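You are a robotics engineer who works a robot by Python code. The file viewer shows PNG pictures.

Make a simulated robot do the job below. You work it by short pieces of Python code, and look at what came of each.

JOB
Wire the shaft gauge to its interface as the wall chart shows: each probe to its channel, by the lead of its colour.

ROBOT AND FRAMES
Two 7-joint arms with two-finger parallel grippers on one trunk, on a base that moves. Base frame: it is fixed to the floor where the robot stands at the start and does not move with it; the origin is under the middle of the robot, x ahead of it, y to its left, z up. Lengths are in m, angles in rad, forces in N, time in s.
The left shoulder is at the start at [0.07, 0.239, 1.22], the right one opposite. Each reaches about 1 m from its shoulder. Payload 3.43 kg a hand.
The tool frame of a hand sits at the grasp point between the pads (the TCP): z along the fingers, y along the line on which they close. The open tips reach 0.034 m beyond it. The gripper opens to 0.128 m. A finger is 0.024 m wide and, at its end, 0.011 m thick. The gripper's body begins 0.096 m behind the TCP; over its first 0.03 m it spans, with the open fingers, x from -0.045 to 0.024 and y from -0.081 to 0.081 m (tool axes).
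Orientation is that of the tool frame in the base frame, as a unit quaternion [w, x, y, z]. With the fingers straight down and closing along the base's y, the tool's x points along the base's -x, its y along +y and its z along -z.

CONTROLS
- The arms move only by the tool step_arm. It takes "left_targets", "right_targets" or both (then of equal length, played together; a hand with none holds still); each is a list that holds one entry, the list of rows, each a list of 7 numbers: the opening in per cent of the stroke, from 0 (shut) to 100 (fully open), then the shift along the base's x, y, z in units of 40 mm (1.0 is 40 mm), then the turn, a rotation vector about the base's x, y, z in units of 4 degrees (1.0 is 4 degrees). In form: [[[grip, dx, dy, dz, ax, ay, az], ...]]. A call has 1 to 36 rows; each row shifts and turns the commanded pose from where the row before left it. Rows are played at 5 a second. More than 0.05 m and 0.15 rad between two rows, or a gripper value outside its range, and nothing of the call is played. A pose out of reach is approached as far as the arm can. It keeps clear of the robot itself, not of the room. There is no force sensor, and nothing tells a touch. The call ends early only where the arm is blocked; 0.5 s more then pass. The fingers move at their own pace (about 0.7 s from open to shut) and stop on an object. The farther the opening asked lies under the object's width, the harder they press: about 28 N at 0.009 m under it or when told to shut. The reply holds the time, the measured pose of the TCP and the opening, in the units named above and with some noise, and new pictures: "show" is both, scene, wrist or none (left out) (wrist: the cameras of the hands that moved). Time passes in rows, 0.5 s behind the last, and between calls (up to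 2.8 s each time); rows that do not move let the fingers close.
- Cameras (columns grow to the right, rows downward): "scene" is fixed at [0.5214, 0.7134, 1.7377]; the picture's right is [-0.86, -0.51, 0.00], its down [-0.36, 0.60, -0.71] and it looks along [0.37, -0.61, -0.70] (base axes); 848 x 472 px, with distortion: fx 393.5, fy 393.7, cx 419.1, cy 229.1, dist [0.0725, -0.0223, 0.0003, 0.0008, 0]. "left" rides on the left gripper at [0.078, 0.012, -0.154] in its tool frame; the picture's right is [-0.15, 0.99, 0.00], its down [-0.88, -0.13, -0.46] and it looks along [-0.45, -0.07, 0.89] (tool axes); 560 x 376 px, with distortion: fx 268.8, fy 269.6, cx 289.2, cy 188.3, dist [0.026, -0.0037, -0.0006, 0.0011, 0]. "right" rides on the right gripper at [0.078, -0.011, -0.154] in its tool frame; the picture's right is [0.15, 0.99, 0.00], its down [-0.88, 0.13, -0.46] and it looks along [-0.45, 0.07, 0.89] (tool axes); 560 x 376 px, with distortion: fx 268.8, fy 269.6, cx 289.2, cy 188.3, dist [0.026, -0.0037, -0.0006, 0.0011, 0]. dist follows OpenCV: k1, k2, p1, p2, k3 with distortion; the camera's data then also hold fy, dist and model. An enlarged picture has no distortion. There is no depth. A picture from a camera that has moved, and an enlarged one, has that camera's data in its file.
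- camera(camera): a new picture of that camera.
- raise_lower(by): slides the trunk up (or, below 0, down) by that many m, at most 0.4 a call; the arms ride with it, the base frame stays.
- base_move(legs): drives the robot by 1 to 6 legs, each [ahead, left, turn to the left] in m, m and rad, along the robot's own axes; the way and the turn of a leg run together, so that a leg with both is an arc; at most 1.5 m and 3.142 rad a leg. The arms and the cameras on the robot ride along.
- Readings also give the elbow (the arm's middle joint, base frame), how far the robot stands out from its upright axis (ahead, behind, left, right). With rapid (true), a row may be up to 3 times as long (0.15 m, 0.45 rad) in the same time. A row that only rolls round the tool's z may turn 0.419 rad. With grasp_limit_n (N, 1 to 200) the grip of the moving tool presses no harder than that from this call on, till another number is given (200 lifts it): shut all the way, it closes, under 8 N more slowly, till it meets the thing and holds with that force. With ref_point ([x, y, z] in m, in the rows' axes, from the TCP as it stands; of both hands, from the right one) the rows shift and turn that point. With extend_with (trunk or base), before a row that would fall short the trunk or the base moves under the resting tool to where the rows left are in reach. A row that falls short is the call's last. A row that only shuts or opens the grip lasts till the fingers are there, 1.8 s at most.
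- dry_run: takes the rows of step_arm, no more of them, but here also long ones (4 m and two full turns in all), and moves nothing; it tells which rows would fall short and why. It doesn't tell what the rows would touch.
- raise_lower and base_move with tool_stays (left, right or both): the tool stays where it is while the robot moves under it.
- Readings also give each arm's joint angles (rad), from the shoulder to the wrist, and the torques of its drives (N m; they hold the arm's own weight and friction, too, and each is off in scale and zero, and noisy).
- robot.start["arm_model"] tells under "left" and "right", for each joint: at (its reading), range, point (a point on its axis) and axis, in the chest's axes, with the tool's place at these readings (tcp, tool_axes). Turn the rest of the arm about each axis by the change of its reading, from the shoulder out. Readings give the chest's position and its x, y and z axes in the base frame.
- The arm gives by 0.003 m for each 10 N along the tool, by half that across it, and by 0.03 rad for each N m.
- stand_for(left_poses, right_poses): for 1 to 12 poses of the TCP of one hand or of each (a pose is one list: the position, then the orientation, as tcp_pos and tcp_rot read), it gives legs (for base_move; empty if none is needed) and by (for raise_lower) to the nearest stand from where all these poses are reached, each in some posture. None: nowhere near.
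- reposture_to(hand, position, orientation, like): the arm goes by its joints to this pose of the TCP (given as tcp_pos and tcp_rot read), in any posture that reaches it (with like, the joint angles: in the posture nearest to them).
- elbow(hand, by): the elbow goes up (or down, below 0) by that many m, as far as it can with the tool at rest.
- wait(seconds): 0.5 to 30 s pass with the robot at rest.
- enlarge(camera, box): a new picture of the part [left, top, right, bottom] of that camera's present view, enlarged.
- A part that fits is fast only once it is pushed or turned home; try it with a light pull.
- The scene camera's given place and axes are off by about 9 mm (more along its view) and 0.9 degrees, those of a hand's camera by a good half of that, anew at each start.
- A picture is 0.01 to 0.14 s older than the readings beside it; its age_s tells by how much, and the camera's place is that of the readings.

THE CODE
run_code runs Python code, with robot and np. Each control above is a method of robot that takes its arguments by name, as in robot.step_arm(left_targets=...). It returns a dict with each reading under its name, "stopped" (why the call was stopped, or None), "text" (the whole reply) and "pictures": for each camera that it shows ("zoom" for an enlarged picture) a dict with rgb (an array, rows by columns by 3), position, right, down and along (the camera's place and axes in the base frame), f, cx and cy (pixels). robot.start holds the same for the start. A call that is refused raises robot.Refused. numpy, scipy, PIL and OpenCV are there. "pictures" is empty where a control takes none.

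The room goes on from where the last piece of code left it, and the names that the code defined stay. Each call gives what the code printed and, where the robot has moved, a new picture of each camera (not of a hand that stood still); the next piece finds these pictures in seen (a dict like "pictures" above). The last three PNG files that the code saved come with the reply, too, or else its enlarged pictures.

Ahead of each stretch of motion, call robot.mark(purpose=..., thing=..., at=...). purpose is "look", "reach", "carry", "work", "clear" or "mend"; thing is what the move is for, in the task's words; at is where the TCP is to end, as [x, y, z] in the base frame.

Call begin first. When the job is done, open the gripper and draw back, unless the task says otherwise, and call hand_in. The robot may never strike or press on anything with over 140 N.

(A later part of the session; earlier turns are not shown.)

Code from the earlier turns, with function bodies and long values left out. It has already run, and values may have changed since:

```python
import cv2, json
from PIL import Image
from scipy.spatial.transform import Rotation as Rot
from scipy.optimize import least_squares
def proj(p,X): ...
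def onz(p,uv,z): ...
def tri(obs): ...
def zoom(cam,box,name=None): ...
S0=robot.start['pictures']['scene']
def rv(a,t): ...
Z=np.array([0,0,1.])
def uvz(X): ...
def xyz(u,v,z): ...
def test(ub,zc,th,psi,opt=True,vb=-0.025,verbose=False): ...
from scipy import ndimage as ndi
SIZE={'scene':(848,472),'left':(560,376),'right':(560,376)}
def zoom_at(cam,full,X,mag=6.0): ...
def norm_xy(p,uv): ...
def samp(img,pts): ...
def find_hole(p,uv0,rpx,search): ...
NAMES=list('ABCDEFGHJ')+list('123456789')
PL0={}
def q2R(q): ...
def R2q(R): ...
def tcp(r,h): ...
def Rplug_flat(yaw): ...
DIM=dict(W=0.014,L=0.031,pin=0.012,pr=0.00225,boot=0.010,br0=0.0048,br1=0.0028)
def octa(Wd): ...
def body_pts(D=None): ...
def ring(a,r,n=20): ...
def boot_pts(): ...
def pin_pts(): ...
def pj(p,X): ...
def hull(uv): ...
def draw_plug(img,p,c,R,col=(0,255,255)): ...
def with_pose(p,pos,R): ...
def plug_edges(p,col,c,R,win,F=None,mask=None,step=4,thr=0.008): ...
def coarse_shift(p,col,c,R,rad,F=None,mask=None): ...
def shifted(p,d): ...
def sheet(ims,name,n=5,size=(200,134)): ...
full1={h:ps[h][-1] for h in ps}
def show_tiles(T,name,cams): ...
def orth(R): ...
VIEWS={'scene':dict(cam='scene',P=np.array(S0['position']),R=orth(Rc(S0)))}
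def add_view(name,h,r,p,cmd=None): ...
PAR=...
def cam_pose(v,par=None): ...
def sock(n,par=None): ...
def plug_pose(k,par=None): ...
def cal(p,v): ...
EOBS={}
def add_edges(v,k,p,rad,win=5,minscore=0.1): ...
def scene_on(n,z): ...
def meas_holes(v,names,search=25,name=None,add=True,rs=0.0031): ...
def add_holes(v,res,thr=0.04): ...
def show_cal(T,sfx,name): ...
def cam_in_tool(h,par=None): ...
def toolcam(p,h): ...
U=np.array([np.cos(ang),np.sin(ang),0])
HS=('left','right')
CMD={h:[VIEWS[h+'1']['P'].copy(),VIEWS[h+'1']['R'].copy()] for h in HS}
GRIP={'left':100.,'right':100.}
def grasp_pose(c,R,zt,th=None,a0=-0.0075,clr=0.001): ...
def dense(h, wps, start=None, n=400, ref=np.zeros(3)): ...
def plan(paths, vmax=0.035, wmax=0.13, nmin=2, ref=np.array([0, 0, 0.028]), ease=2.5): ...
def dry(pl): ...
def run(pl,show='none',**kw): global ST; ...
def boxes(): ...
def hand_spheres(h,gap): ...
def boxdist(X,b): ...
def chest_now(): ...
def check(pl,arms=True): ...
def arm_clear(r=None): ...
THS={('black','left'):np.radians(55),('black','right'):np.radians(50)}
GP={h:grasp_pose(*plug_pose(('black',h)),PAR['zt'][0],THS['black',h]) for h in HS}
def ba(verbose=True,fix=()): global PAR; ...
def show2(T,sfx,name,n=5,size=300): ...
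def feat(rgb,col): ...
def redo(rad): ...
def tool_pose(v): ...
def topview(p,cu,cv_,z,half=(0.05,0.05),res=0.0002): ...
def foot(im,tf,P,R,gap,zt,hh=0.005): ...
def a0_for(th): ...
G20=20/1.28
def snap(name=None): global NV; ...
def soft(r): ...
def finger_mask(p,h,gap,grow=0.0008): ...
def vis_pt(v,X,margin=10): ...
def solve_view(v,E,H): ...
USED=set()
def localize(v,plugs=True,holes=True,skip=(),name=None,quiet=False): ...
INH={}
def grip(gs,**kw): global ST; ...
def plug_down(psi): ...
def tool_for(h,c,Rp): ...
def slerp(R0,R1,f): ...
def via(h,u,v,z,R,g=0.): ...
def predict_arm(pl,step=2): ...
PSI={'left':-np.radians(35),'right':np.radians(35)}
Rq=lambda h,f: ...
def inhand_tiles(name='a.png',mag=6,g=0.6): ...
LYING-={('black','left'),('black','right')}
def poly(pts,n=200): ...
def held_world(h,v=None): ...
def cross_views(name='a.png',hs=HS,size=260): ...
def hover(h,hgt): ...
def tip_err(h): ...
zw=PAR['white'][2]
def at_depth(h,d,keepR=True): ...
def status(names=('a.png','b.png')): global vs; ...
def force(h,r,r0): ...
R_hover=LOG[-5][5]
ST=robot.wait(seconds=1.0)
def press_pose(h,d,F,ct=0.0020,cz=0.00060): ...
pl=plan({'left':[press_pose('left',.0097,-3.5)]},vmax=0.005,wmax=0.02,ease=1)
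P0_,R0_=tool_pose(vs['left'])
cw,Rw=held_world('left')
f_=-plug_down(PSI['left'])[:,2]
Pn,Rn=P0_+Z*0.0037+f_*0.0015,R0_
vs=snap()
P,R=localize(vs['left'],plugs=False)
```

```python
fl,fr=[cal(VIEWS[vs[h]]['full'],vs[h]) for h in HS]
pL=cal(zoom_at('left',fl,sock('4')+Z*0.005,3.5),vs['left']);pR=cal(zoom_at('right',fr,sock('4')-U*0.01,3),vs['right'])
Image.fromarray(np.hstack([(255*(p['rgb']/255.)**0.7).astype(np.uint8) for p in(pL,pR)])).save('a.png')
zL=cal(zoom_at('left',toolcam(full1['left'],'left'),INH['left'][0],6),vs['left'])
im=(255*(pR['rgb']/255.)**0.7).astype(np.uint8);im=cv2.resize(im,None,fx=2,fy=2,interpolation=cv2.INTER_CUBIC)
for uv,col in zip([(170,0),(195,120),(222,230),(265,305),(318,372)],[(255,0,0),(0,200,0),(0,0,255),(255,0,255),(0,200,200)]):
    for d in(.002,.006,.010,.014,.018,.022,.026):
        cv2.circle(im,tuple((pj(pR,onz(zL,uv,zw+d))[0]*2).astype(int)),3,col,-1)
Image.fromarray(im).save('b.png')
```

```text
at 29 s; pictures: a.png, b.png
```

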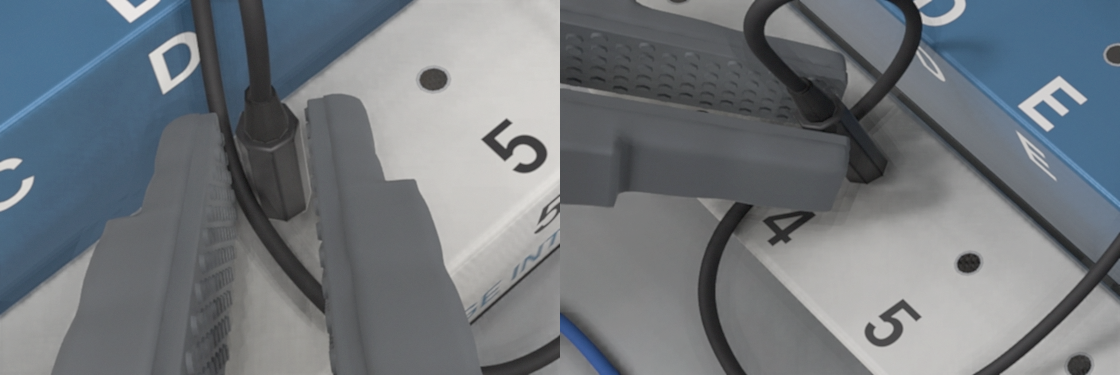

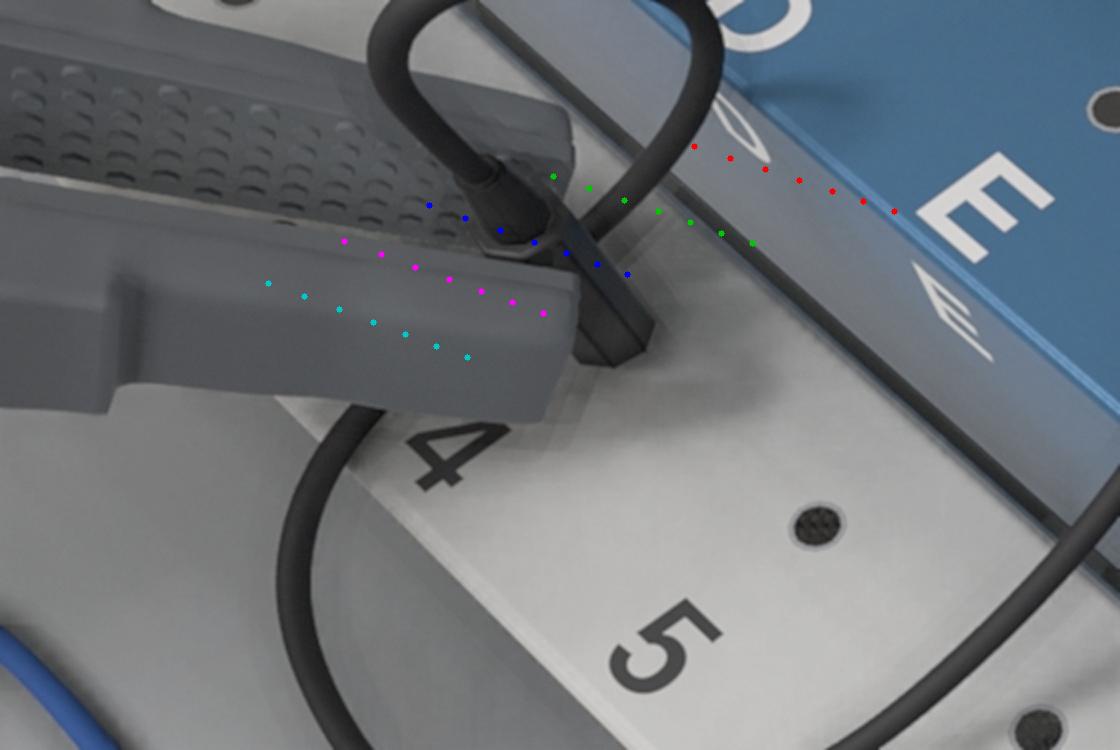

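```python
CMD['left']=list(tool_pose(vs['left']))
grip({'left':0.})
if ST['left_finger_gap']<0.0125:
    robot.mark(purpose='work',thing='black lead',at=[float(x) for x in press_pose('left',.0102,0)[0]])
    r=run(plan({'left':[press_pose('left',.0102,16)]},vmax=0.004,wmax=0.02,ease=1));status();print(force('left',ST,R_hover))
    r=run(plan({'left':[press_pose('left',.0102,-3.5)]},vmax=0.005,wmax=0.02,ease=1));status();print(force('left',ST,R_hover))
inhand_tiles();cross_views('b.png',('left',))
```

```text
{'left': 0.012} None
left rows 4 err mm [-0.7  0.8  8.2] mrad [ -0.7 -21.7   2.3] gap 0.0116 elbow [0.601 0.444 1.125] q [1.319, 0.62, -1.611, 1.754, -2.534, 0.691, 0.927]
left true-cmd [-0.3 -0.1 10. ] tip [ 0.66 -0.28 -9.27] tilt [-6. 12.] nH 11 [16.06, -1.93, 1.03, 1.41, 1.09, 0.95, 0.19]
right true-cmd [ 0.  -0.3 -2.2] tip [  0.04   0.03 -10.2 ] tilt [ 6. 11.] nH 10 [32.65, 3.64, 14.18, 4.04, -0.32, -1.35, -0.09]
(array([ 0.9,  1.5, 14.6]), np.float64(13.9), array([ 0.71, -0.05,  0.57,  0.1 , -0.12, -0.13,  0.  ]), array([-9.6 , -0.32, -8.83, -0.89,  1.98,  1.5 ,  0.05]))
left rows 4 err mm [ 0.2 -0.9 -1.1] mrad [2.6 5.5 3.3] gap 0.0119 elbow [0.599 0.446 1.123] q [1.302, 0.63, -1.593, 1.768, -2.553, 0.689, 0.935]
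left true-cmd [ 0.6 -0.6 -1. ] tip [ 0.42 -0.4  -9.24] tilt [ 1. -2.] nH 11 [29.55, -2.58, 11.64, 4.21, -1.17, -1.58, 0.17]
right true-cmd [ 0.2 -0.4 -2.2] tip [  0.02   0.02 -10.23] tilt [ 2. 12.] nH 10 [32.64, 4.84, 13.88, 3.63, -0.75, -1.14, 0.01]
(array([ 2.9,  0.3, -5.6]), np.float64(-5.1), array([ 0.7 , -0.05,  0.57,  0.11, -0.12, -0.14,  0.  ]), array([ 3.89, -0.97,  1.78,  1.91, -0.28, -1.03,  0.03]))
at 32 s; pictures: scene, left, a.png, b.png
```

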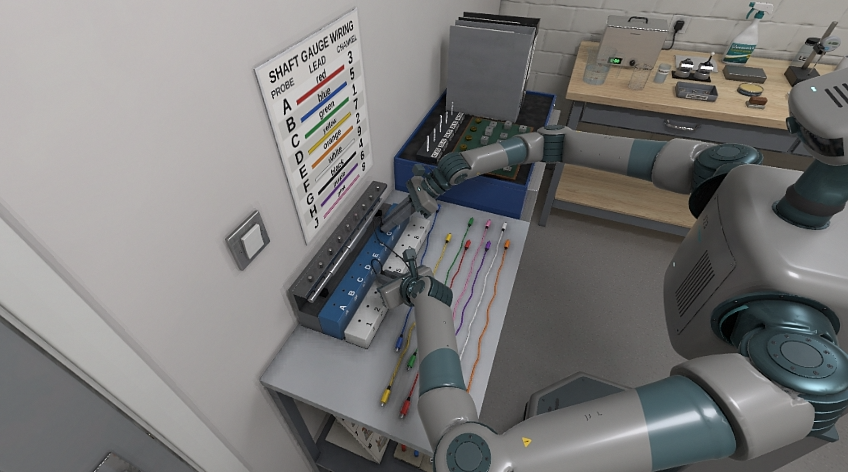

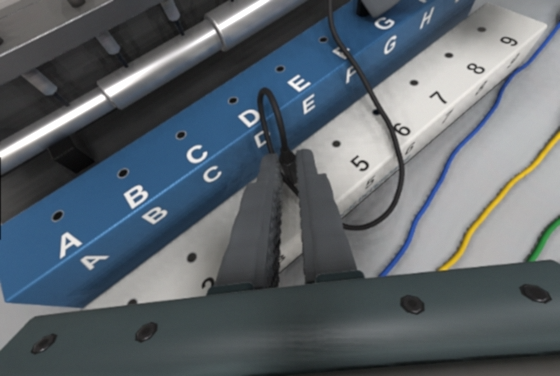

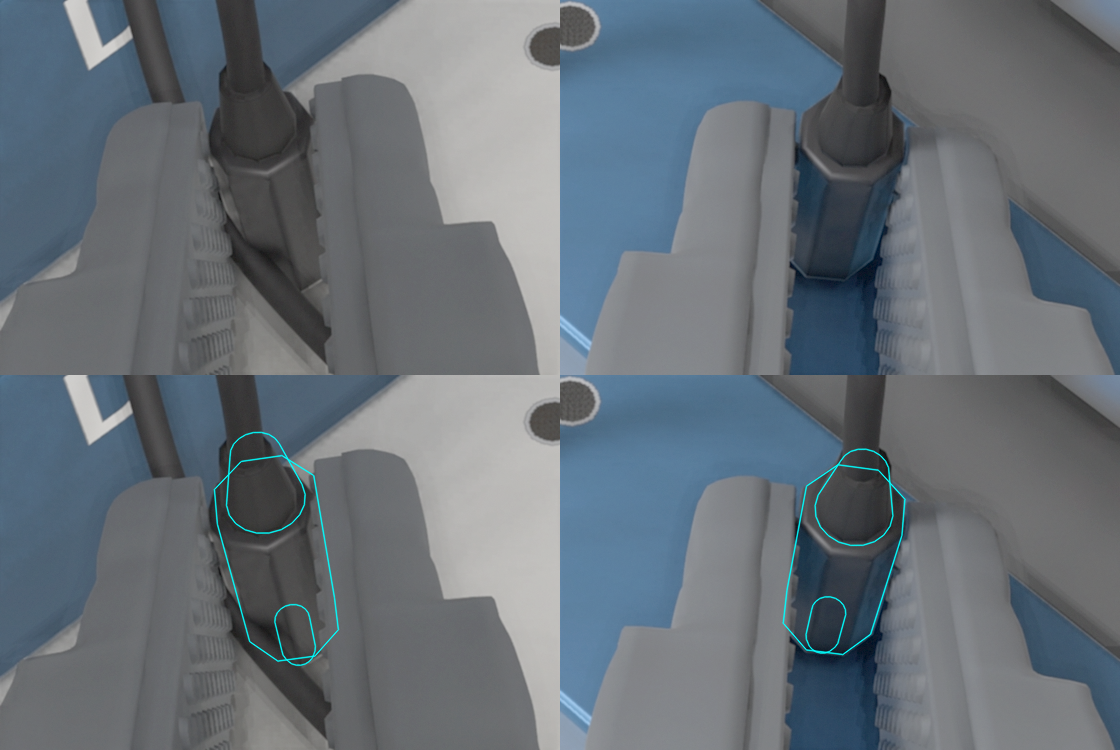

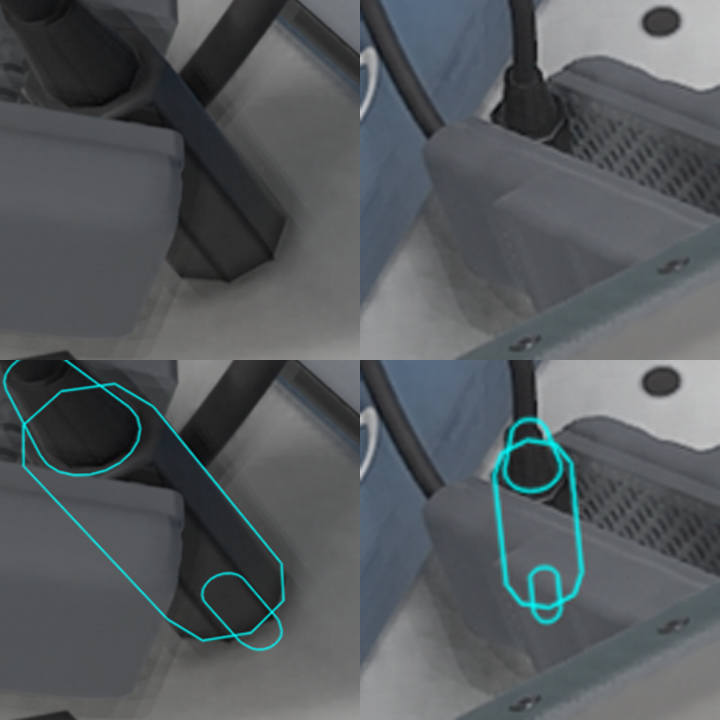

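```python
USED|={'4','G'}
def a0_for(th): return 0.0093-0.024*np.sin(th)
def seated_spheres():
    S=[]
    for n in USED:
        for dz in(.005,.015,.025,.034): S.append(np.r_[uvz(sock(n))+[0,0,dz],.0065])
    return np.array(S)
_check0=check
def check(pl,skip=()):
    _check0(pl);S=[];nm=[]
    for n in USED:
        if n in skip: continue
        for dz in(.005,.015,.025,.035,.05): S.append(np.r_[uvz(sock(n))+[0,0,dz],.0065 if dz<.04 else .003]);nm.append(n)
    if not S: return
    S=np.array(S);rep={}
    for h in pl:
        for i,(P,R) in enumerate(zip(pl[h]['P'],pl[h]['R'])):
            T=hand_spheres(h,max(pl[h]['rows'][max(i-1,0),0]*.00128,.012));X=uvz(P+T[:,:3]@R.T)
            d=np.linalg.norm(X[:,None]-S[None,:,:3],axis=2)-T[:,3:]-S[None,:,3];j,k=np.unravel_index(d.argmin(),d.shape)
            if d.min()<0.025 and d.min()*1000<rep.get(h[0]+nm[k],(99,))[0]: rep[h[0]+nm[k]]=(round(float(d.min())*1000),i,int(j))
    print(' seated plugs',rep)
REF=np.array([0,0,0.028])
def reach_paths(col,hov=0.02,gap=0.020,lift=0.06):
    global GP
    GP={};paths={}
    for h in HS:
        k=(col,h);th=THS[k];GP[h]=grasp_pose(*plug_pose(k),PAR['zt'][0],th,a0_for(th),0.0012);g=gap/0.00128
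        P0,R0=CMD[h];P1=P0-R0[:,2]*0.03+Z*0.012;Pg,Rg=GP[h]
        a=uvz(P1+R0@REF);b=uvz(Pg+Rg@REF)+[0,0,lift];Rm=slerp(R0,Rg,.5)
        m=np.array([min(0.35*a[0]+0.65*b[0],0.90),0.45*a[1]+0.55*b[1],max(a[2],0.965)+0.005])
        paths[h]=[(P1,R0,g),(xyz(*m)-Rm@REF,Rm,g),(Pg+Z*lift,Rg,g),(Pg+Z*hov,Rg,g)]
    return paths
for h in HS: CMD[h]=[CMD[h][0],CMD[h][1]]
THS['blue','left']=np.radians(50);THS['blue','right']=np.radians(52)
GS=dict(GRIP);GRIP.update({h:G20 for h in HS})
paths=reach_paths('blue');pl=plan(paths);check(pl,('4','G'));predict_arm(pl);dry(pl);print(len(pl['left']['rows']))
check(plan({h:paths[h]+[(*GP[h],G20)] for h in HS}),('4','G'));GRIP.update(GS)
```

```text
{'l white': (np.float64(7.8), 'row', 0, 'pt', 1), 'l blue': (np.float64(16.0), 'row', 0, 'pt', 3), 'r blue': (np.float64(6.8), 'row', 0, 'pt', 0), 'hands': (45, 'row', 20)}
left pred q [ 1.66  0.09 -2.16  1.2  -1.53  1.71 -0.39] elbow [0.679 0.232 1.239] min margin 0.25 cab 0.342
right pred q [ 1.53  0.42 -1.86  1.27 -2.01  1.71 -0.83] elbow [ 0.66  -0.403  1.192] min margin 0.23 cab 0.038
every row is in reach
22
{'l table': (np.float64(2.0), 'row', 23, 'pt', 2), 'l white': (np.float64(7.8), 'row', 0, 'pt', 1), 'l blue': (np.float64(16.0), 'row', 0, 'pt', 3), 'r table': (np.float64(2.0), 'row', 23, 'pt', 2), 'r blue': (np.float64(6.8), 'row', 0, 'pt', 0), 'hands': (45, 'row', 20)}
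at 32 s; pictures: scene
```

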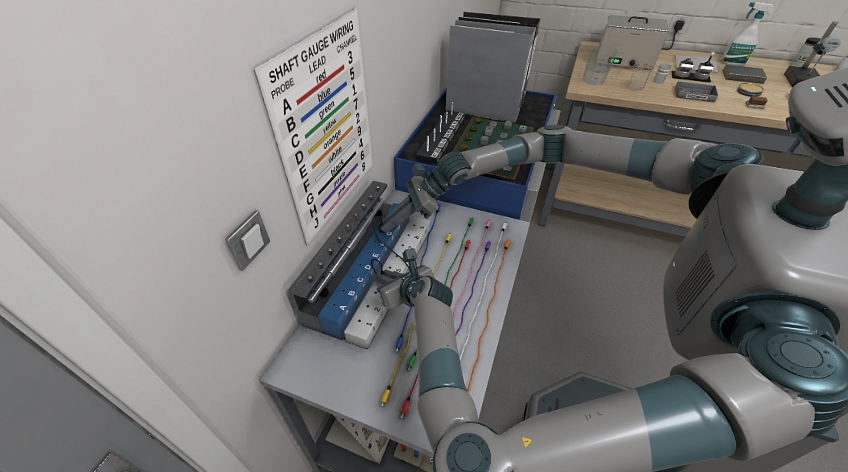

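```python
def part(pl,a,b=None):
    n=len(next(iter(pl.values()))['rows']);b=n if b is None else b
    return {h:dict(rows=x['rows'][a:b],P=x['P'][a:b+1],R=x['R'][a:b+1]) for h,x in pl.items()}
def fl3(P): return [round(float(x),4) for x in P]
def seat_views(ns,name='a.png',cols=None):
    ims=[]
    for n in ns:
        c=sock(n)+Z*0.0139;R=plug_down(SEATPSI.get(n,0))
        for cam,v in(('left',vs['left']),('right',vs['right']),('scene','scene')):
            f=cal(VIEWS[v]['full'] if cam!='scene' else S0,v);uv=proj(f,c)[0]
            if not(0<uv[0]<SIZE[cam][0] and 0<uv[1]<SIZE[cam][1]) or (c-f['position'])@f['along']<0.03: continue
            p=cal(zoom_at(cam,f,c,6),v);im=(255*(p['rgb']/255.)**0.7).astype(np.uint8);im2=im.copy()
            cv2.polylines(im2,[(hull(pj(p,c+body_pts()@R.T))*16).astype(np.int32)],True,(0,255,255),1,cv2.LINE_AA,4);u=tuple(pj(p,c)[0])
            s=int(0.045*p['f']/((c-p['position'])@p['along']))
            ims.append(np.vstack([cv2.resize(cv2.getRectSubPix(i,(s,s),u),(260,260),interpolation=cv2.INTER_CUBIC) for i in(im,im2)]))
    Image.fromarray(np.hstack(ims)).save(name)
SEATPSI={'4':PSI['left'],'G':PSI['right']}
robot.mark(purpose='clear',thing='black lead',at=fl3(paths['left'][0][0]))
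grip({h:G20 for h in HS});INH={}
pl=plan(reach_paths('blue'));run(part(pl,0,4))
vs=snap()
for h in HS: localize(vs[h],plugs=False,quiet=True)
seat_views(['4','G']);zoom('scene',[330,200,450,320],'b.png')
```

```text
{'left': 0.0199, 'right': 0.02} None
left rows 4 err mm [ 0.  -0.9  0.1] mrad [-0.8 -4.9  2.5] gap 0.0199 elbow [0.585 0.479 1.162] q [1.408, 0.723, -1.634, 1.909, -2.45, 0.744, 0.909]
right rows 4 err mm [ 0.3  0.8 -1.9] mrad [ 8.9 -3.7  4.2] gap 0.02 elbow [ 0.591 -0.514  1.126] q [1.271, 0.714, -1.278, 1.714, -2.115, 0.902, 0.415]
at 35 s; pictures: scene, right, left, a.png, b.png
```

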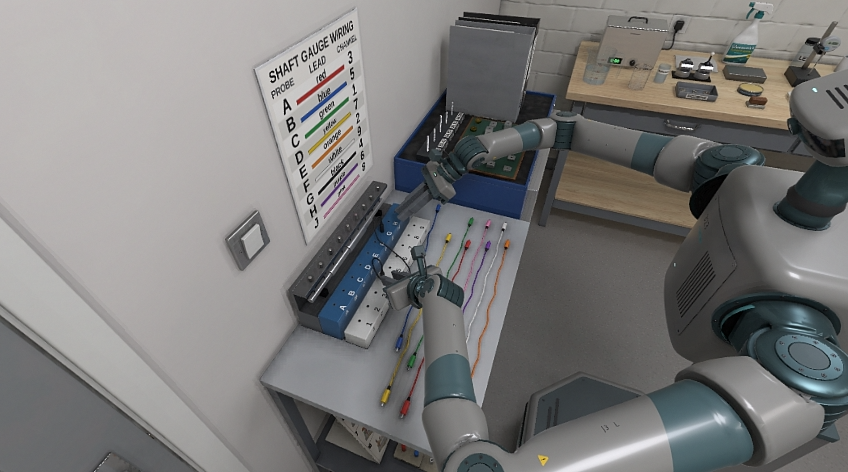

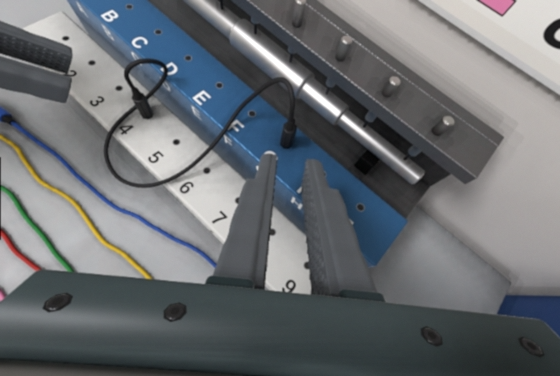

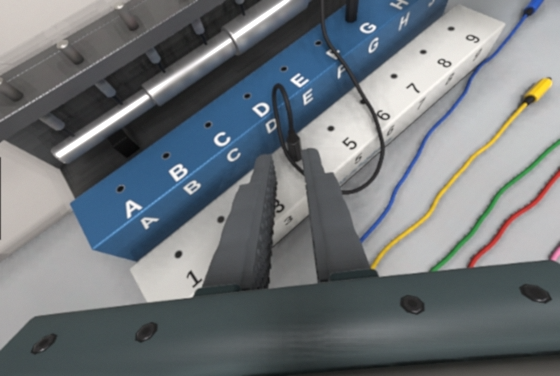

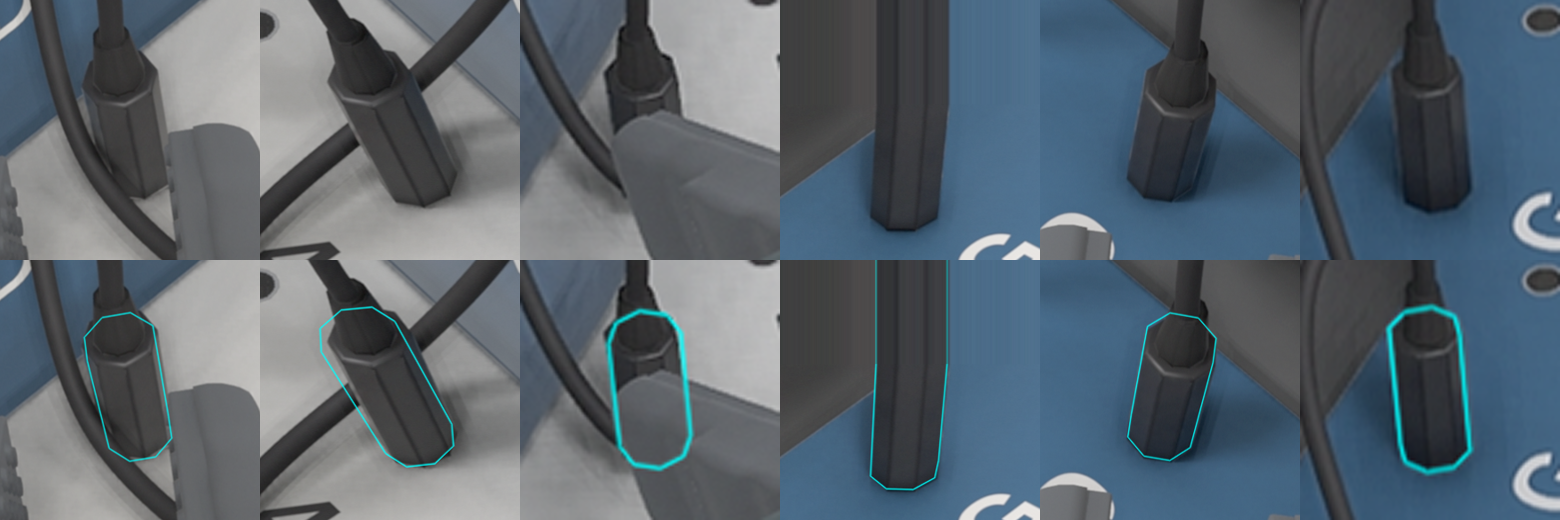

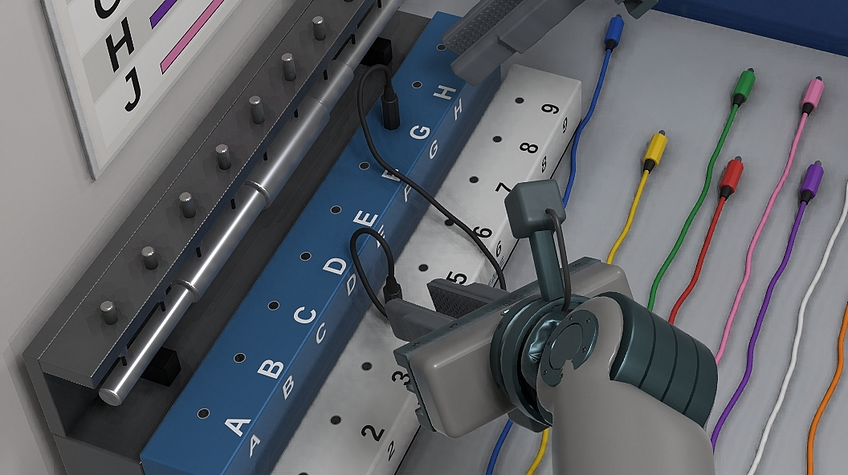

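```python
def recon(pa,ptsa,pb,ptsb,tol=0.002):
    cb=poly(ptsb,400);out=[];last=0
    for uv in ptsa:
        e=np.array([max(tri([(pa,uv),(pb,x)])[1]) for x in cb[::2]]);loc=[i for i in range(1,len(e)-1) if e[i]<e[i-1] and e[i]<=e[i+1] and e[i]<tol]
        print(uv,[(i,uvz(tri([(pa,uv),(pb,cb[2*i])])[0]).round(3).tolist()) for i in loc])
fl,fr=[cal(VIEWS[vs[h]]['full'],vs[h]) for h in HS]
recon(fr,[(262,88),(240,110),(222,133),(205,157),(180,175),(150,185),(120,177),(106,152)],fl,[(323,0),(326,28),(335,52),(360,95),(378,130),(381,160),(368,183),(345,192)])
print({n:uvz(sock(n)).round(3).tolist() for n in NAMES})
robot.mark(purpose='reach',thing='blue lead',at=fl3(GP['left'][0]))
run(part(pl,4));arm_clear()
def fit_lying(k,v,p,rad=25):
    # refit one lying plug (x, y, yaw) in a located view
    x0=PAR[k].copy();S=np.array([DIM['L'],DIM['W'],DIM['W']]);P,R=cam_pose(v)
    for rd,win in((rad,6),(6,4)):
        if not add_edges(v,k,p,rd,win,0.05): print('no edges',k);return
        um,n,xy,ff=EOBS.pop((v,k))
        def f(x):
            par=dict(PAR);par[k]=x;c0,Rp=plug_pose(k,par);c=(c0+(um*S)@Rp.T-P)@R
            e=((c[:,:2]/c[:,2:]-xy)*n).sum(1)+PAR['bias'][0]/ff;return np.r_[soft(e*c[:,2]/0.0002),(x-x0)/[.01,.01,.2]]
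        PAR[k]=least_squares(f,PAR[k],x_scale=[.001,.001,.01]).x
    print(k,'moved mm',(uvz(np.r_[PAR[k][:2]-x0[:2],0])*1000).round(2)[:2],'deg',np.degrees(PAR[k][2]-x0[2]).round(1))
def hover_look(col,name='a.png',refit=True):
    global vs
    vs=snap();ims=[];tops=[]
    for h in HS:
        k=(col,h);P,R=localize(vs[h],skip=[k] if refit else []);print('  true-cmd',(uvz(P-CMD[h][0])*1000).round(1),(Rot.from_matrix(R@CMD[h][1].T).as_rotvec()*1000).round(1))
        f=cal(VIEWS[vs[h]]['full'],vs[h]);p=zoom_at(h,f,plug_pose(k)[0],6)
        if refit: fit_lying(k,vs[h],p)
        th=THS[k];GP[h]=grasp_pose(*plug_pose(k),PAR['zt'][0],th,a0_for(th),0.0012)
        im=(255*(p['rgb']/255.)**0.7).astype(np.uint8);draw_plug(im,cal(p,vs[h]),*plug_pose(k));ims.append(im[:,92:468])
        c=plug_pose(k)[0];cu=uvz(c);im,tf=topview(cal(zoom_at(h,f,c,3),vs[h]),cu[0],cu[1],PAR['zt'][0]+0.002,(.0376,.0376));foot(im,tf,*GP[h],GRIP[h]*.00128,PAR['zt'][0]);ims.append(cv2.resize(im,(376,376)))
    Image.fromarray(np.hstack(ims)).save(name)
hover_look('blue')
```

```text
(262, 88) []
(240, 110) [(30, [1.002, -0.062, 0.948])]
(222, 133) [(59, [0.981, -0.058, 0.929])]
(205, 157) [(87, [0.957, -0.057, 0.911])]
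(180, 175) [(115, [0.929, -0.05, 0.901])]
(150, 185) [(142, [0.903, -0.035, 0.893]), (192, [0.904, -0.004, 0.838])]
(120, 177) [(157, [0.889, -0.015, 0.903]), (178, [0.889, -0.002, 0.883])]
(106, 152) [(131, [0.897, -0.013, 0.94])]
{'A': [1.018, 0.167, 0.931], 'B': [1.017, 0.121, 0.931], 'C': [1.017, 0.075, 0.931], 'D': [1.017, 0.029, 0.931], 'E': [1.017, -0.017, 0.931], 'F': [1.016, -0.063, 0.931], 'G': [1.016, -0.109, 0.931], 'H': [1.016, -0.155, 0.931], 'J': [1.016, -0.201, 0.931], '1': [0.952, 0.168, 0.896], '2': [0.952, 0.122, 0.896], '3': [0.952, 0.076, 0.896], '4': [0.952, 0.03, 0.896], '5': [0.952, -0.016, 0.896], '6': [0.951, -0.062, 0.896], '7': [0.951, -0.108, 0.896], '8': [0.951, -0.154, 0.896], '9': [0.951, -0.2, 0.896]}
left rows 18 err mm [ 0.7 -0.5 -1.1] mrad [-5.6 -1.5  0.7] gap 0.0199 elbow [0.678 0.238 1.239] q [1.662, 0.103, -2.145, 1.23, -1.543, 1.717, -0.375]
right rows 18 err mm [-0.9 -0.9  0.4] mrad [5.6 0.8 1.2] gap 0.02 elbow [ 0.655 -0.407  1.196] q [1.534, 0.431, -1.857, 1.299, -2.007, 1.721, -0.81]
left forearm to cabinet 0.343; right forearm to cabinet 0.113; 
left17 [ 0.4 -0.3  0.6  0.1  0.4  0.1] sd [0.27 0.44 0.31 1.43 1.13 1.44] {'yellow': 0.5, 'orange': 0.22, 'purple': 0.4}
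  true-cmd [ 0.6 -0.3 -0.6] [-5.3 -1.6 -0.1]
no edges ('blue', 'left')
right17 [-0.6  0.7 -0.9  0.1 -0.2 -0.1] sd [0.34 0.78 0.58 1.55 1.54 1.54] {'green': 0.25}
  true-cmd [-1.4 -0.2 -0.4] [5.1 1.3 1.1]
no edges ('blue', 'right')
Traceback (most recent call last):
  File "code47", line 34, in <module>
    hover_look('blue')
    ~~~~~~~~~~^^^^^^^^
  File "code47", line 33, in hover_look
    Image.fromarray(np.hstack(ims)).save(name)
                    ~~~~~~~~~^^^^^
ValueError: all the input array dimensions except for the concatenation axis must match exactly, but along dimension 0, the array at index 0 has size 375 and the array at index 1 has size 376
at 39 s; pictures: scene, right, left, 759_zoom.png, 760_zoom.png, 761_zoom.png
```

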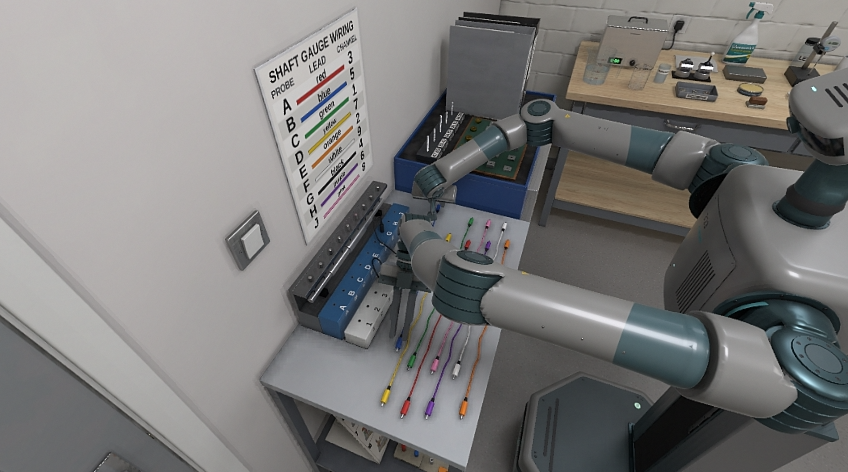

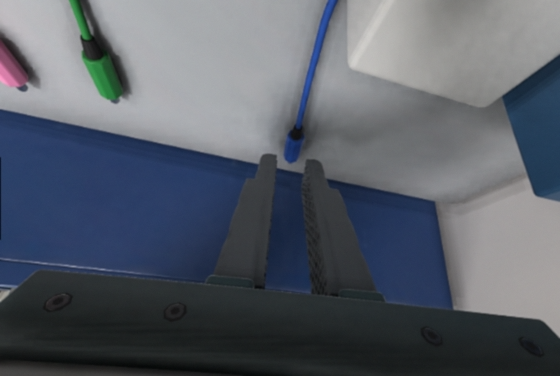

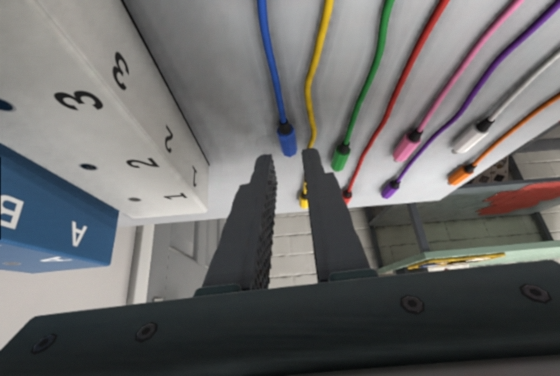

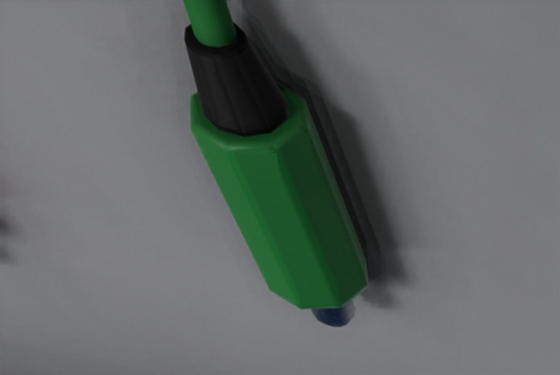

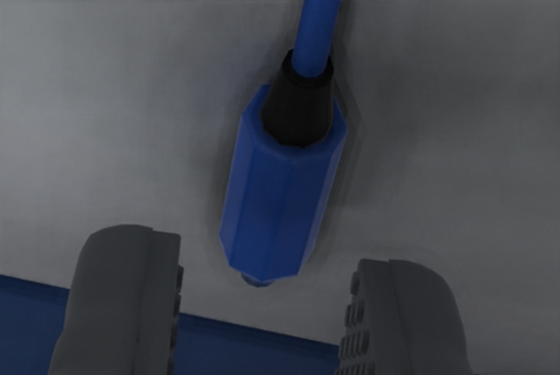

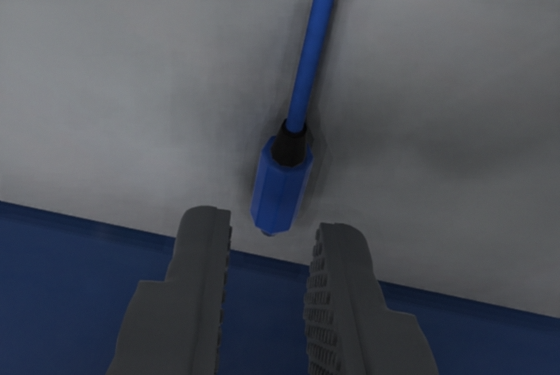

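```python
def edges_for(p,col,c,R,rad,win,mask=None,F=None):
    F=feat(p['rgb'],col) if F is None else F;d=np.zeros(2)
    if rad>0:
        d,s=coarse_shift(p,col,c,R,rad,F)
        if d is None or s<0.04: return None
    e=plug_edges(shifted(p,d),col,c,R,win,F,mask)
    if len(e)<10: return None
    return (np.array([x[0] for x in e]),np.array([x[1] for x in e]),np.array([norm_xy(p,x[2]) for x in e]),p['f'])
def fit_lying(k,v,p,rad=25,free_dim=False):
    x0=PAR[k].copy();P,R=cam_pose(v);q=cal(p,v);h=VIEWS[v]['cam'];mask=finger_mask(p,h,ST[h+'_finger_gap'],0.0012)
    for rd,win in((rad,9),(0,6),(0,4)):
        E=edges_for(q,k[0],*plug_pose(k),rd,win,mask)
        if E is None: print('no edges',k);PAR[k]=x0;return
        um,n,xy,ff=E
        def f(x,raw=False):
            par=dict(PAR);par[k]=x[:3];c0,Rp=plug_pose(k,par);S=np.array([DIM['L'],DIM['W'],DIM['W']])+x[3:][[0,1,1]]
            c=(c0+(um*S)@Rp.T-P)@R
            e=((c[:,:2]/c[:,2:]-xy)*n).sum(1)*c[:,2]
            return e if raw else np.r_[soft(e/0.0002),(x[:3]-x0)/[.01,.01,.2],x[3:]/(1e-2 if free_dim else 1e-5)]
        s=least_squares(f,np.r_[PAR[k],0,0],x_scale=[.001,.001,.01,.001,.001]);PAR[k]=s.x[:3]
    print(k,'moved mm',(uvz(np.r_[PAR[k][:2]-x0[:2],0])*1000).round(2)[:2],'deg',np.degrees(PAR[k][2]-x0[2]).round(1),'rms',(np.sqrt(np.mean(f(s.x,True)**2))*1000).round(2),'n',len(um),'ddim',(s.x[3:]*1000).round(2))
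keep={k:PAR[k].copy() for k in PL0}
for k,h in[(('blue','left'),'left'),(('blue','right'),'right'),(('green','right'),'right'),(('pink','left'),'left'),(('green','left'),'left')]:
    fit_lying(k,vs[h],zoom_at(h,cal(VIEWS[vs[h]]['full'],vs[h]),plug_pose(k)[0],5.5),free_dim=True)
PAR.update(keep)
def hover_look(col,name='a.png',refit=True):
    global vs
    vs=snap();ims=[];tops=[]
    for h in HS:
        k=(col,h);P,R=localize(vs[h],skip=[k] if refit else []);print('  true-cmd',(uvz(P-CMD[h][0])*1000).round(1),(Rot.from_matrix(R@CMD[h][1].T).as_rotvec()*1000).round(1))
        f=cal(VIEWS[vs[h]]['full'],vs[h]);p=zoom_at(h,f,plug_pose(k)[0],6)
        if refit: fit_lying(k,vs[h],p)
        th=THS[k];GP[h]=grasp_pose(*plug_pose(k),PAR['zt'][0],th,a0_for(th),0.0012)
        im=(255*(p['rgb']/255.)**0.7).astype(np.uint8);draw_plug(im,cal(p,vs[h]),*plug_pose(k));ims.append(cv2.resize(im[:,92:468],(376,376)))
        c=plug_pose(k)[0];cu=uvz(c);im,tf=topview(cal(zoom_at(h,f,c,3),vs[h]),cu[0],cu[1],PAR['zt'][0]+0.002,(.0376,.0376));foot(im,tf,*GP[h],GRIP[h]*.00128,PAR['zt'][0]);ims.append(cv2.resize(im,(376,376)))
    Image.fromarray(np.hstack(ims)).save(name)
hover_look('blue',refit=False)
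```

```text
('blue', 'left') moved mm [ 1.04 -9.88] deg -8.5 rms 0.28 n 33 ddim [-0.07  0.11]
('blue', 'right') moved mm [-1.63  6.1 ] deg -12.6 rms 0.26 n 22 ddim [0.05 0.14]
('green', 'right') moved mm [0.25 0.31] deg -1.1 rms 0.13 n 136 ddim [-0.8   0.58]
('pink', 'left') moved mm [-0.2   0.23] deg 0.2 rms 0.25 n 40 ddim [-0.51  0.48]
('green', 'left') moved mm [-0.32 -0.05] deg 0.2 rms 0.16 n 45 ddim [-0.23 -0.05]
left18 [ 0.8 -0.2  0.5  0.3  0.8  1.9] sd [0.16 0.39 0.27 1.3  1.05 0.99] {'yellow': 0.6, 'orange': 0.23, 'blue': 0.38, 'purple': 0.46}
  true-cmd [ 0.9 -0.3 -0.6] [-5.1 -1.2  1.7]
right18 [-0.2  1.8 -0.3  0.2  0.2  0.1] sd [0.15 0.32 0.25 1.55 1.53 1.53] {'green': 0.23, 'blue': 0.85}
  true-cmd [-0.8  0.7  0.2] [5.2 1.7 1.4]
at 39 s; pictures: a.png
```

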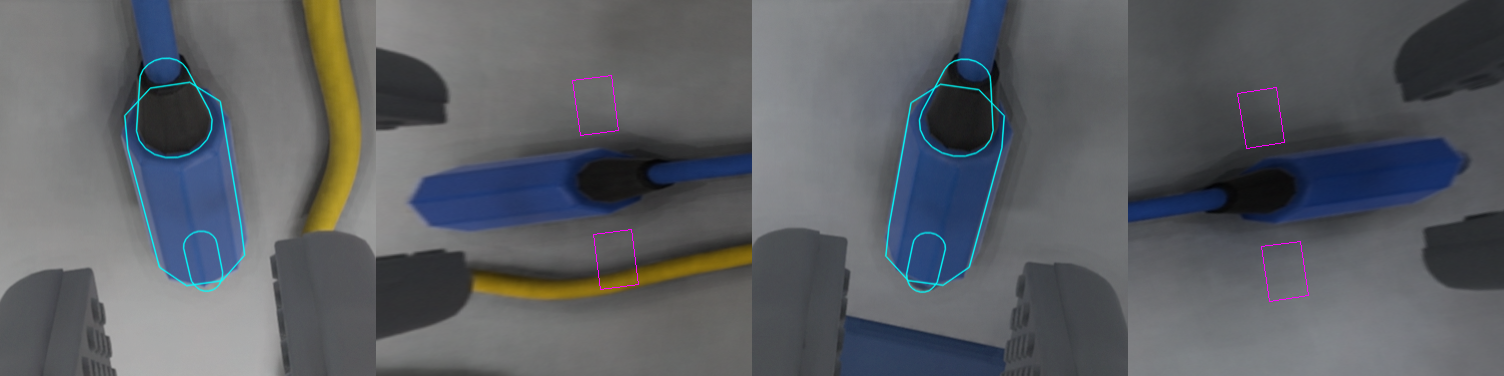

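```python
def coarse_shift(p,col,c,R,rad,F=None,mask=None):
    F=feat(p['rgb'],col) if F is None else F
    def M(pts):
        m=np.zeros(F.shape,np.uint8);cv2.fillConvexPoly(m,(np.clip(hull(pj(p,c+pts@R.T)),-1e4,1e4)*16).astype(np.int32),1,shift=4);return m.astype(bool)
    k=np.ones((3,3),np.uint8);inn=M(body_pts());mb=M(boot_pts());front=(R.T@(p['position']-c))[0]<-DIM['L']/2
    if col=='black': inn|=mb
    elif front: inn&=~mb
    if inn.sum()<30: return None,0
    it=max(4,int(np.sqrt(inn.sum())/12));out=cv2.dilate(inn.astype(np.uint8),k,iterations=it).astype(bool)&~inn
    inn=inn&~cv2.erode(inn.astype(np.uint8),k,iterations=it).astype(bool)
    T=(inn/inn.sum()-out/out.sum()).astype(np.float32)
    Fp=cv2.copyMakeBorder(F.astype(np.float32),rad,rad,rad,rad,cv2.BORDER_REPLICATE)
    s=cv2.matchTemplate(Fp,T,cv2.TM_CCORR);j,i=np.unravel_index(s.argmax(),s.shape)
    return np.array([i-rad,j-rad],float),float(s.max())
DIM['W']=0.0118;DIM['L']=0.0278;PAR['bias']=np.array([0.2]);DIM['boot']=0.0098
PAR['zt']=PAR['zt']+PAR['dim'][0]/2-0.0059;PAR['dim']=np.array([DIM['W'],DIM['L']])
hover_look('blue',refit=False)
def descend(col,gaps={},off={}):
    for h in HS: CMD[h]=list(tool_pose(vs[h]))
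    paths={}
    for h in HS:
        P,R=GP[h];P=P+off.get(h,0);g=gaps.get(h,GRIP[h]*.00128)/.00128
        paths[h]=[(np.r_[P[:2],(P[2]+CMD[h][0][2])/2],R,g),(P,R,g)]
    pl=plan(paths,vmax=0.01,ease=1.5);check(pl);return run(pl)
def at_grasp(col,name='b.png'):
    global vs
    vs=snap();ims=[]
    for h in HS:
        k=(col,h);P,R=localize(vs[h]);c,Rp=plug_pose(k);INH[h]=(R.T@(c-P),R.T@Rp)
        corner=P+0.034*R[:,2]+0.012*R[:,0]
        print('  true-cmd',(uvz(P-CMD[h][0])*1000).round(1),'corner',(Rp.T@(corner-c)*1000).round(1),'in hand',(INH[h][0]*1000).round(1),INH[h][1][:,0])
        p=zoom_at(h,toolcam(full1[h],h),INH[h][0],5);im=(255*(p['rgb']/255.)**0.6).astype(np.uint8);draw_plug(im,toolcam(p,h),*INH[h]);ims.append(im)
    Image.fromarray(np.hstack(ims)).save(name)
descend('blue',{'left':.0165},{'left':U*0.0006});at_grasp('blue')
```

```text
left19 [ 0.7 -0.2  0.6  0.4  0.7  0.8] sd [0.14 0.33 0.23 1.16 0.98 0.88] {'yellow': 0.33, 'pink': 0.44, 'orange': 0.26, 'blue': 0.31, 'purple': 0.31}
  true-cmd [ 0.9 -0.2 -0.6] [-5.1 -1.3  0.7]
right19 [-0.4  1.2 -0.2  0.3  0.2  0.4] sd [0.15 0.31 0.22 1.55 1.39 1.46] {'green': 0.26, 'blue': 0.34}
  true-cmd [-1.1  0.2  0.3] [5.2 1.6 1.7]
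{'l table': (np.float64(2.0), 'row', 4, 'pt', 2), 'r table': (np.float64(2.0), 'row', 4, 'pt', 2), 'hands': (45, 'row', 4)}
 seated plugs {}
left rows 4 err mm [ 0.5 -0.3  0.8] mrad [ 4.2  2.2 -1.5] gap 0.0173 elbow [0.678 0.23  1.227] q [1.63, 0.089, -2.155, 1.201, -1.557, 1.707, -0.377]
right rows 4 err mm [-0.1  0.  -1.8] mrad [-0.1 -0.6 -0.2] gap 0.02 elbow [ 0.658 -0.403  1.183] q [1.503, 0.417, -1.871, 1.269, -2.025, 1.695, -0.805]
left20 [-0.3 -0.7  0.7  0.3  1.1 -0. ] sd [0.18 0.44 0.24 1.27 1.08 1.13] {'pink': 0.47, 'orange': 0.35, 'blue': 0.3, 'purple': 0.26}
  true-cmd [ 0.1 -0.9  1.3] corner [-9.9 -0.5 -3.3] in hand [ 2.3  0.5 37.9] [-0.7633  0.0002  0.6461]
right20 [0.1 0.6 0.4 0.  0.4 0.4] sd [0.14 0.31 0.21 1.55 1.35 1.48] {'green': 0.37, 'blue': 0.35}
  true-cmd [-0.   0.3 -1. ] corner [-9.9  0.  -5.7] in hand [ 0.7 -0.  35.6] [-0.7879 -0.      0.6159]
at 41 s; pictures: scene, right, left, a.png, b.png
```

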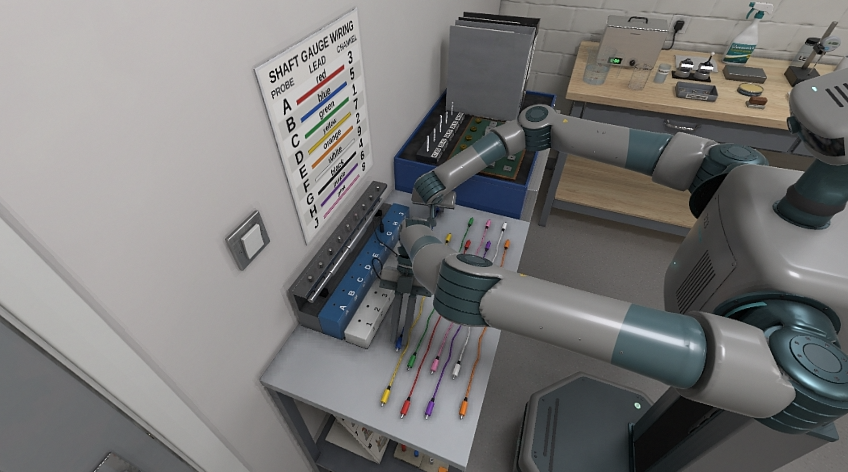

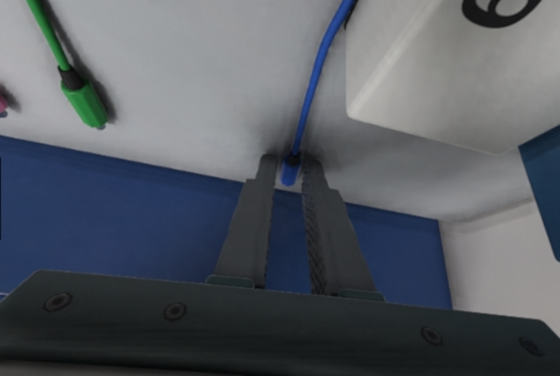

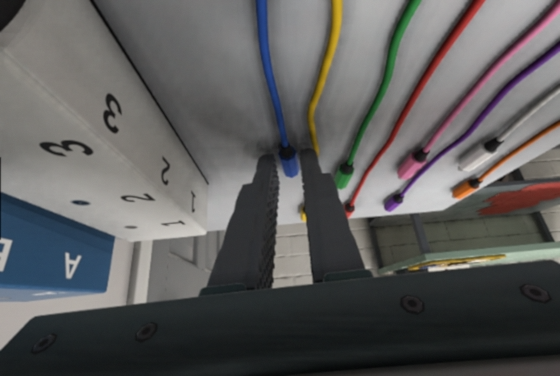

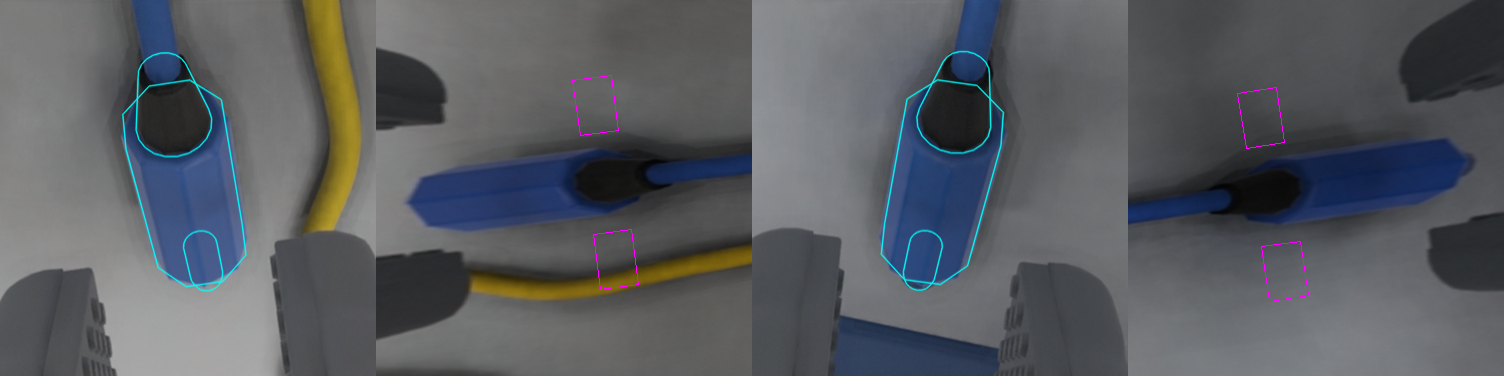

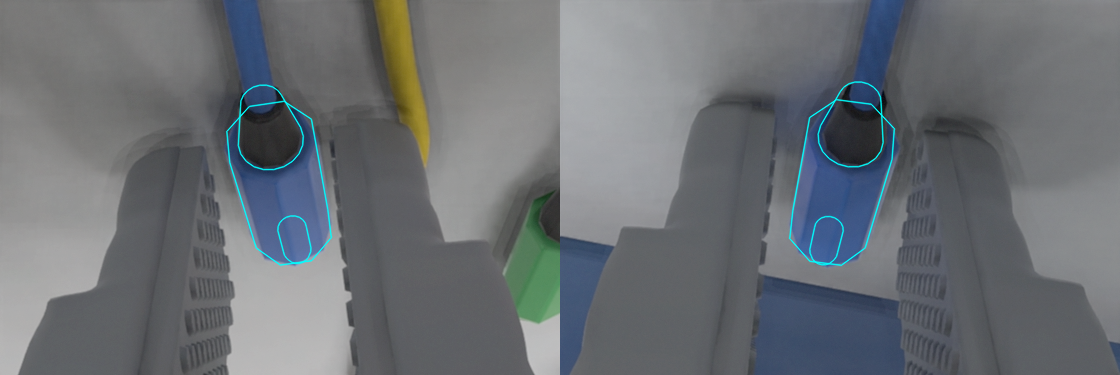

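```python
ROLL={'left':0.,'right':0.}
def rollR(t): return rv([1,0,0],t) if abs(t)>1e-9 else np.eye(3)
def boot_edges(q,F,c,R,win,mask):
    F=cv2.GaussianBlur(F,(0,0),0.8);cd=R.T@(q['position']-c);t0=np.arctan2(cd[2],cd[1]);out=[];rr=np.arange(-win-2,win+2.01,0.25)
    ctr=pj(q,c+R@[-DIM['L']/2,0,0])[0]
    for t in t0+np.linspace(-1.5,1.5,17):
        d=np.array([0,np.cos(t),np.sin(t)]);x=pj(q,c+R@(np.array([-DIM['L']/2,0,0])+d*DIM['br0']))[0];n=x-ctr;n/=np.linalg.norm(n)
        if not(10<x[0]<550 and 10<x[1]<365) or mask[int(x[1]),int(x[0])]: continue
        g=ndi.gaussian_filter1d(samp(F,x+n*rr[None,:,None])[0],2,order=1)[8:-8]*4;k=g.argmax()
        if 0<k<len(g)-1 and g[k]>0.015: out.append((R@d,n,norm_xy(q,x+n*rr[8:-8][k])))
    return out
def fit_inhand(h,col,sa=0.0005,sb=0.0015,sp=0.01,p=None):
    c0,R0=INH[h];p=p or zoom_at(h,toolcam(full1[h],h),c0,6);q=toolcam(p,h);Pc,Rcam=cam_in_tool(h)
    mask=finger_mask(p,h,ST[h+'_finger_gap']+0.0005,0.0006);F=feat(p['rgb'],col);S=np.array([DIM['L'],DIM['W'],DIM['W']])
    def pose(x): return c0+R0@x[:3],R0@Rot.from_rotvec([0,x[3],x[4]]).as_matrix()
    best=None
    for roll0 in np.radians([0,11,22.5,34]):
        x=np.r_[0,0,0,0,0,roll0,0]
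        for win in(12,6,4):
            c,R=pose(x);E=edges_for(q,col,c,R@rollR(x[5]),0,win,mask,F)
            if E is None: break
            um,n,xy,ff=E;be=boot_edges(q,F,c,R,min(win,8),mask) if col!='black' else []
            def f(x,raw=False):
                c,R=pose(x);cc=(c+(um*S)@(R@rollR(x[5])).T-Pc)@Rcam;e=((cc[:,:2]/cc[:,2:]-xy)*n).sum(1)*cc[:,2]
                if be:
                    cb=(c-R[:,0]*DIM['L']/2+np.array([b[0] for b in be])*(DIM['br0']+x[6])-Pc)@Rcam
                    e=np.r_[e,((cb[:,:2]/cb[:,2:]-np.array([b[2] for b in be]))*np.array([b[1] for b in be])).sum(1)*cb[:,2]]
                return e if raw else np.r_[soft(e/0.00012)*0.5,x[0]/sa,c[1]/0.0005,x[2]/sb,x[3]/sp,R[1,0]/0.008,(x[5]-roll0)/0.3,x[6]/0.0002]
            s=least_squares(f,x,x_scale=[1e-3,1e-3,1e-3,.01,.01,.1,1e-3]);x=s.x
        else:
            e=f(x,True);sc=np.mean(np.minimum(np.abs(e),0.0004))
            if best is None or sc<best[0]: best=(sc,x,len(e))
    if best is None: print(h,'in-hand fit failed');return p
    sc,x,n=best;INH[h]=pose(x);ROLL[h]=x[5]
    print(h,'in-hand d(a,s,k) mm',(x[:3]*1000).round(2),'pitch/yaw mrad',(x[3:5]*1000).round(0),'roll',round(np.degrees(x[5])),'boot',round(x[6]*1000,2),'res',round(sc*1000,3),n,'c',(INH[h][0]*1000).round(1))
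    return p
def show_inhand(ps,name='a.png'):
    ims=[]
    for h,p in ps.items():
        im=(255*(p['rgb']/255.)**0.65).astype(np.uint8);draw_plug(im,toolcam(p,h),INH[h][0],INH[h][1]@rollR(ROLL[h]));ims.append(im)
    Image.fromarray(np.hstack(ims)).save(name)
def close_both(col):
    for h in HS: CMD[h]=[CMD[h][0],CMD[h][1]]
    grip({h:0. for h in HS})
    for h in HS:
        c,Rp=INH[h];c=c.copy();c[1]=0;a=Rp[:,0].copy();a[1]=0;a/=np.linalg.norm(a);s=np.array([0,np.sign(Rp[1,1]),0.]);INH[h]=(c,np.array([a,s,np.cross(a,s)]).T)
    LYING.difference_update({(col,h) for h in HS})
    show_inhand({h:fit_inhand(h,col) for h in HS})
close_both('blue')
```

```text
{'left': 0.0114, 'right': 0.0111} None
left in-hand d(a,s,k) mm [0.3  0.01 0.22] pitch/yaw mrad [7. 5.] roll 19 boot -0.23 res 0.053 63 c [ 1.9  0.  37.9]
right in-hand d(a,s,k) mm [ 0.13 -0.04  0.09] pitch/yaw mrad [-4. -2.] roll 24 boot -0.26 res 0.07 53 c [ 0.6 -0.  35.6]
at 41 s; pictures: scene, right, left, a.png
```

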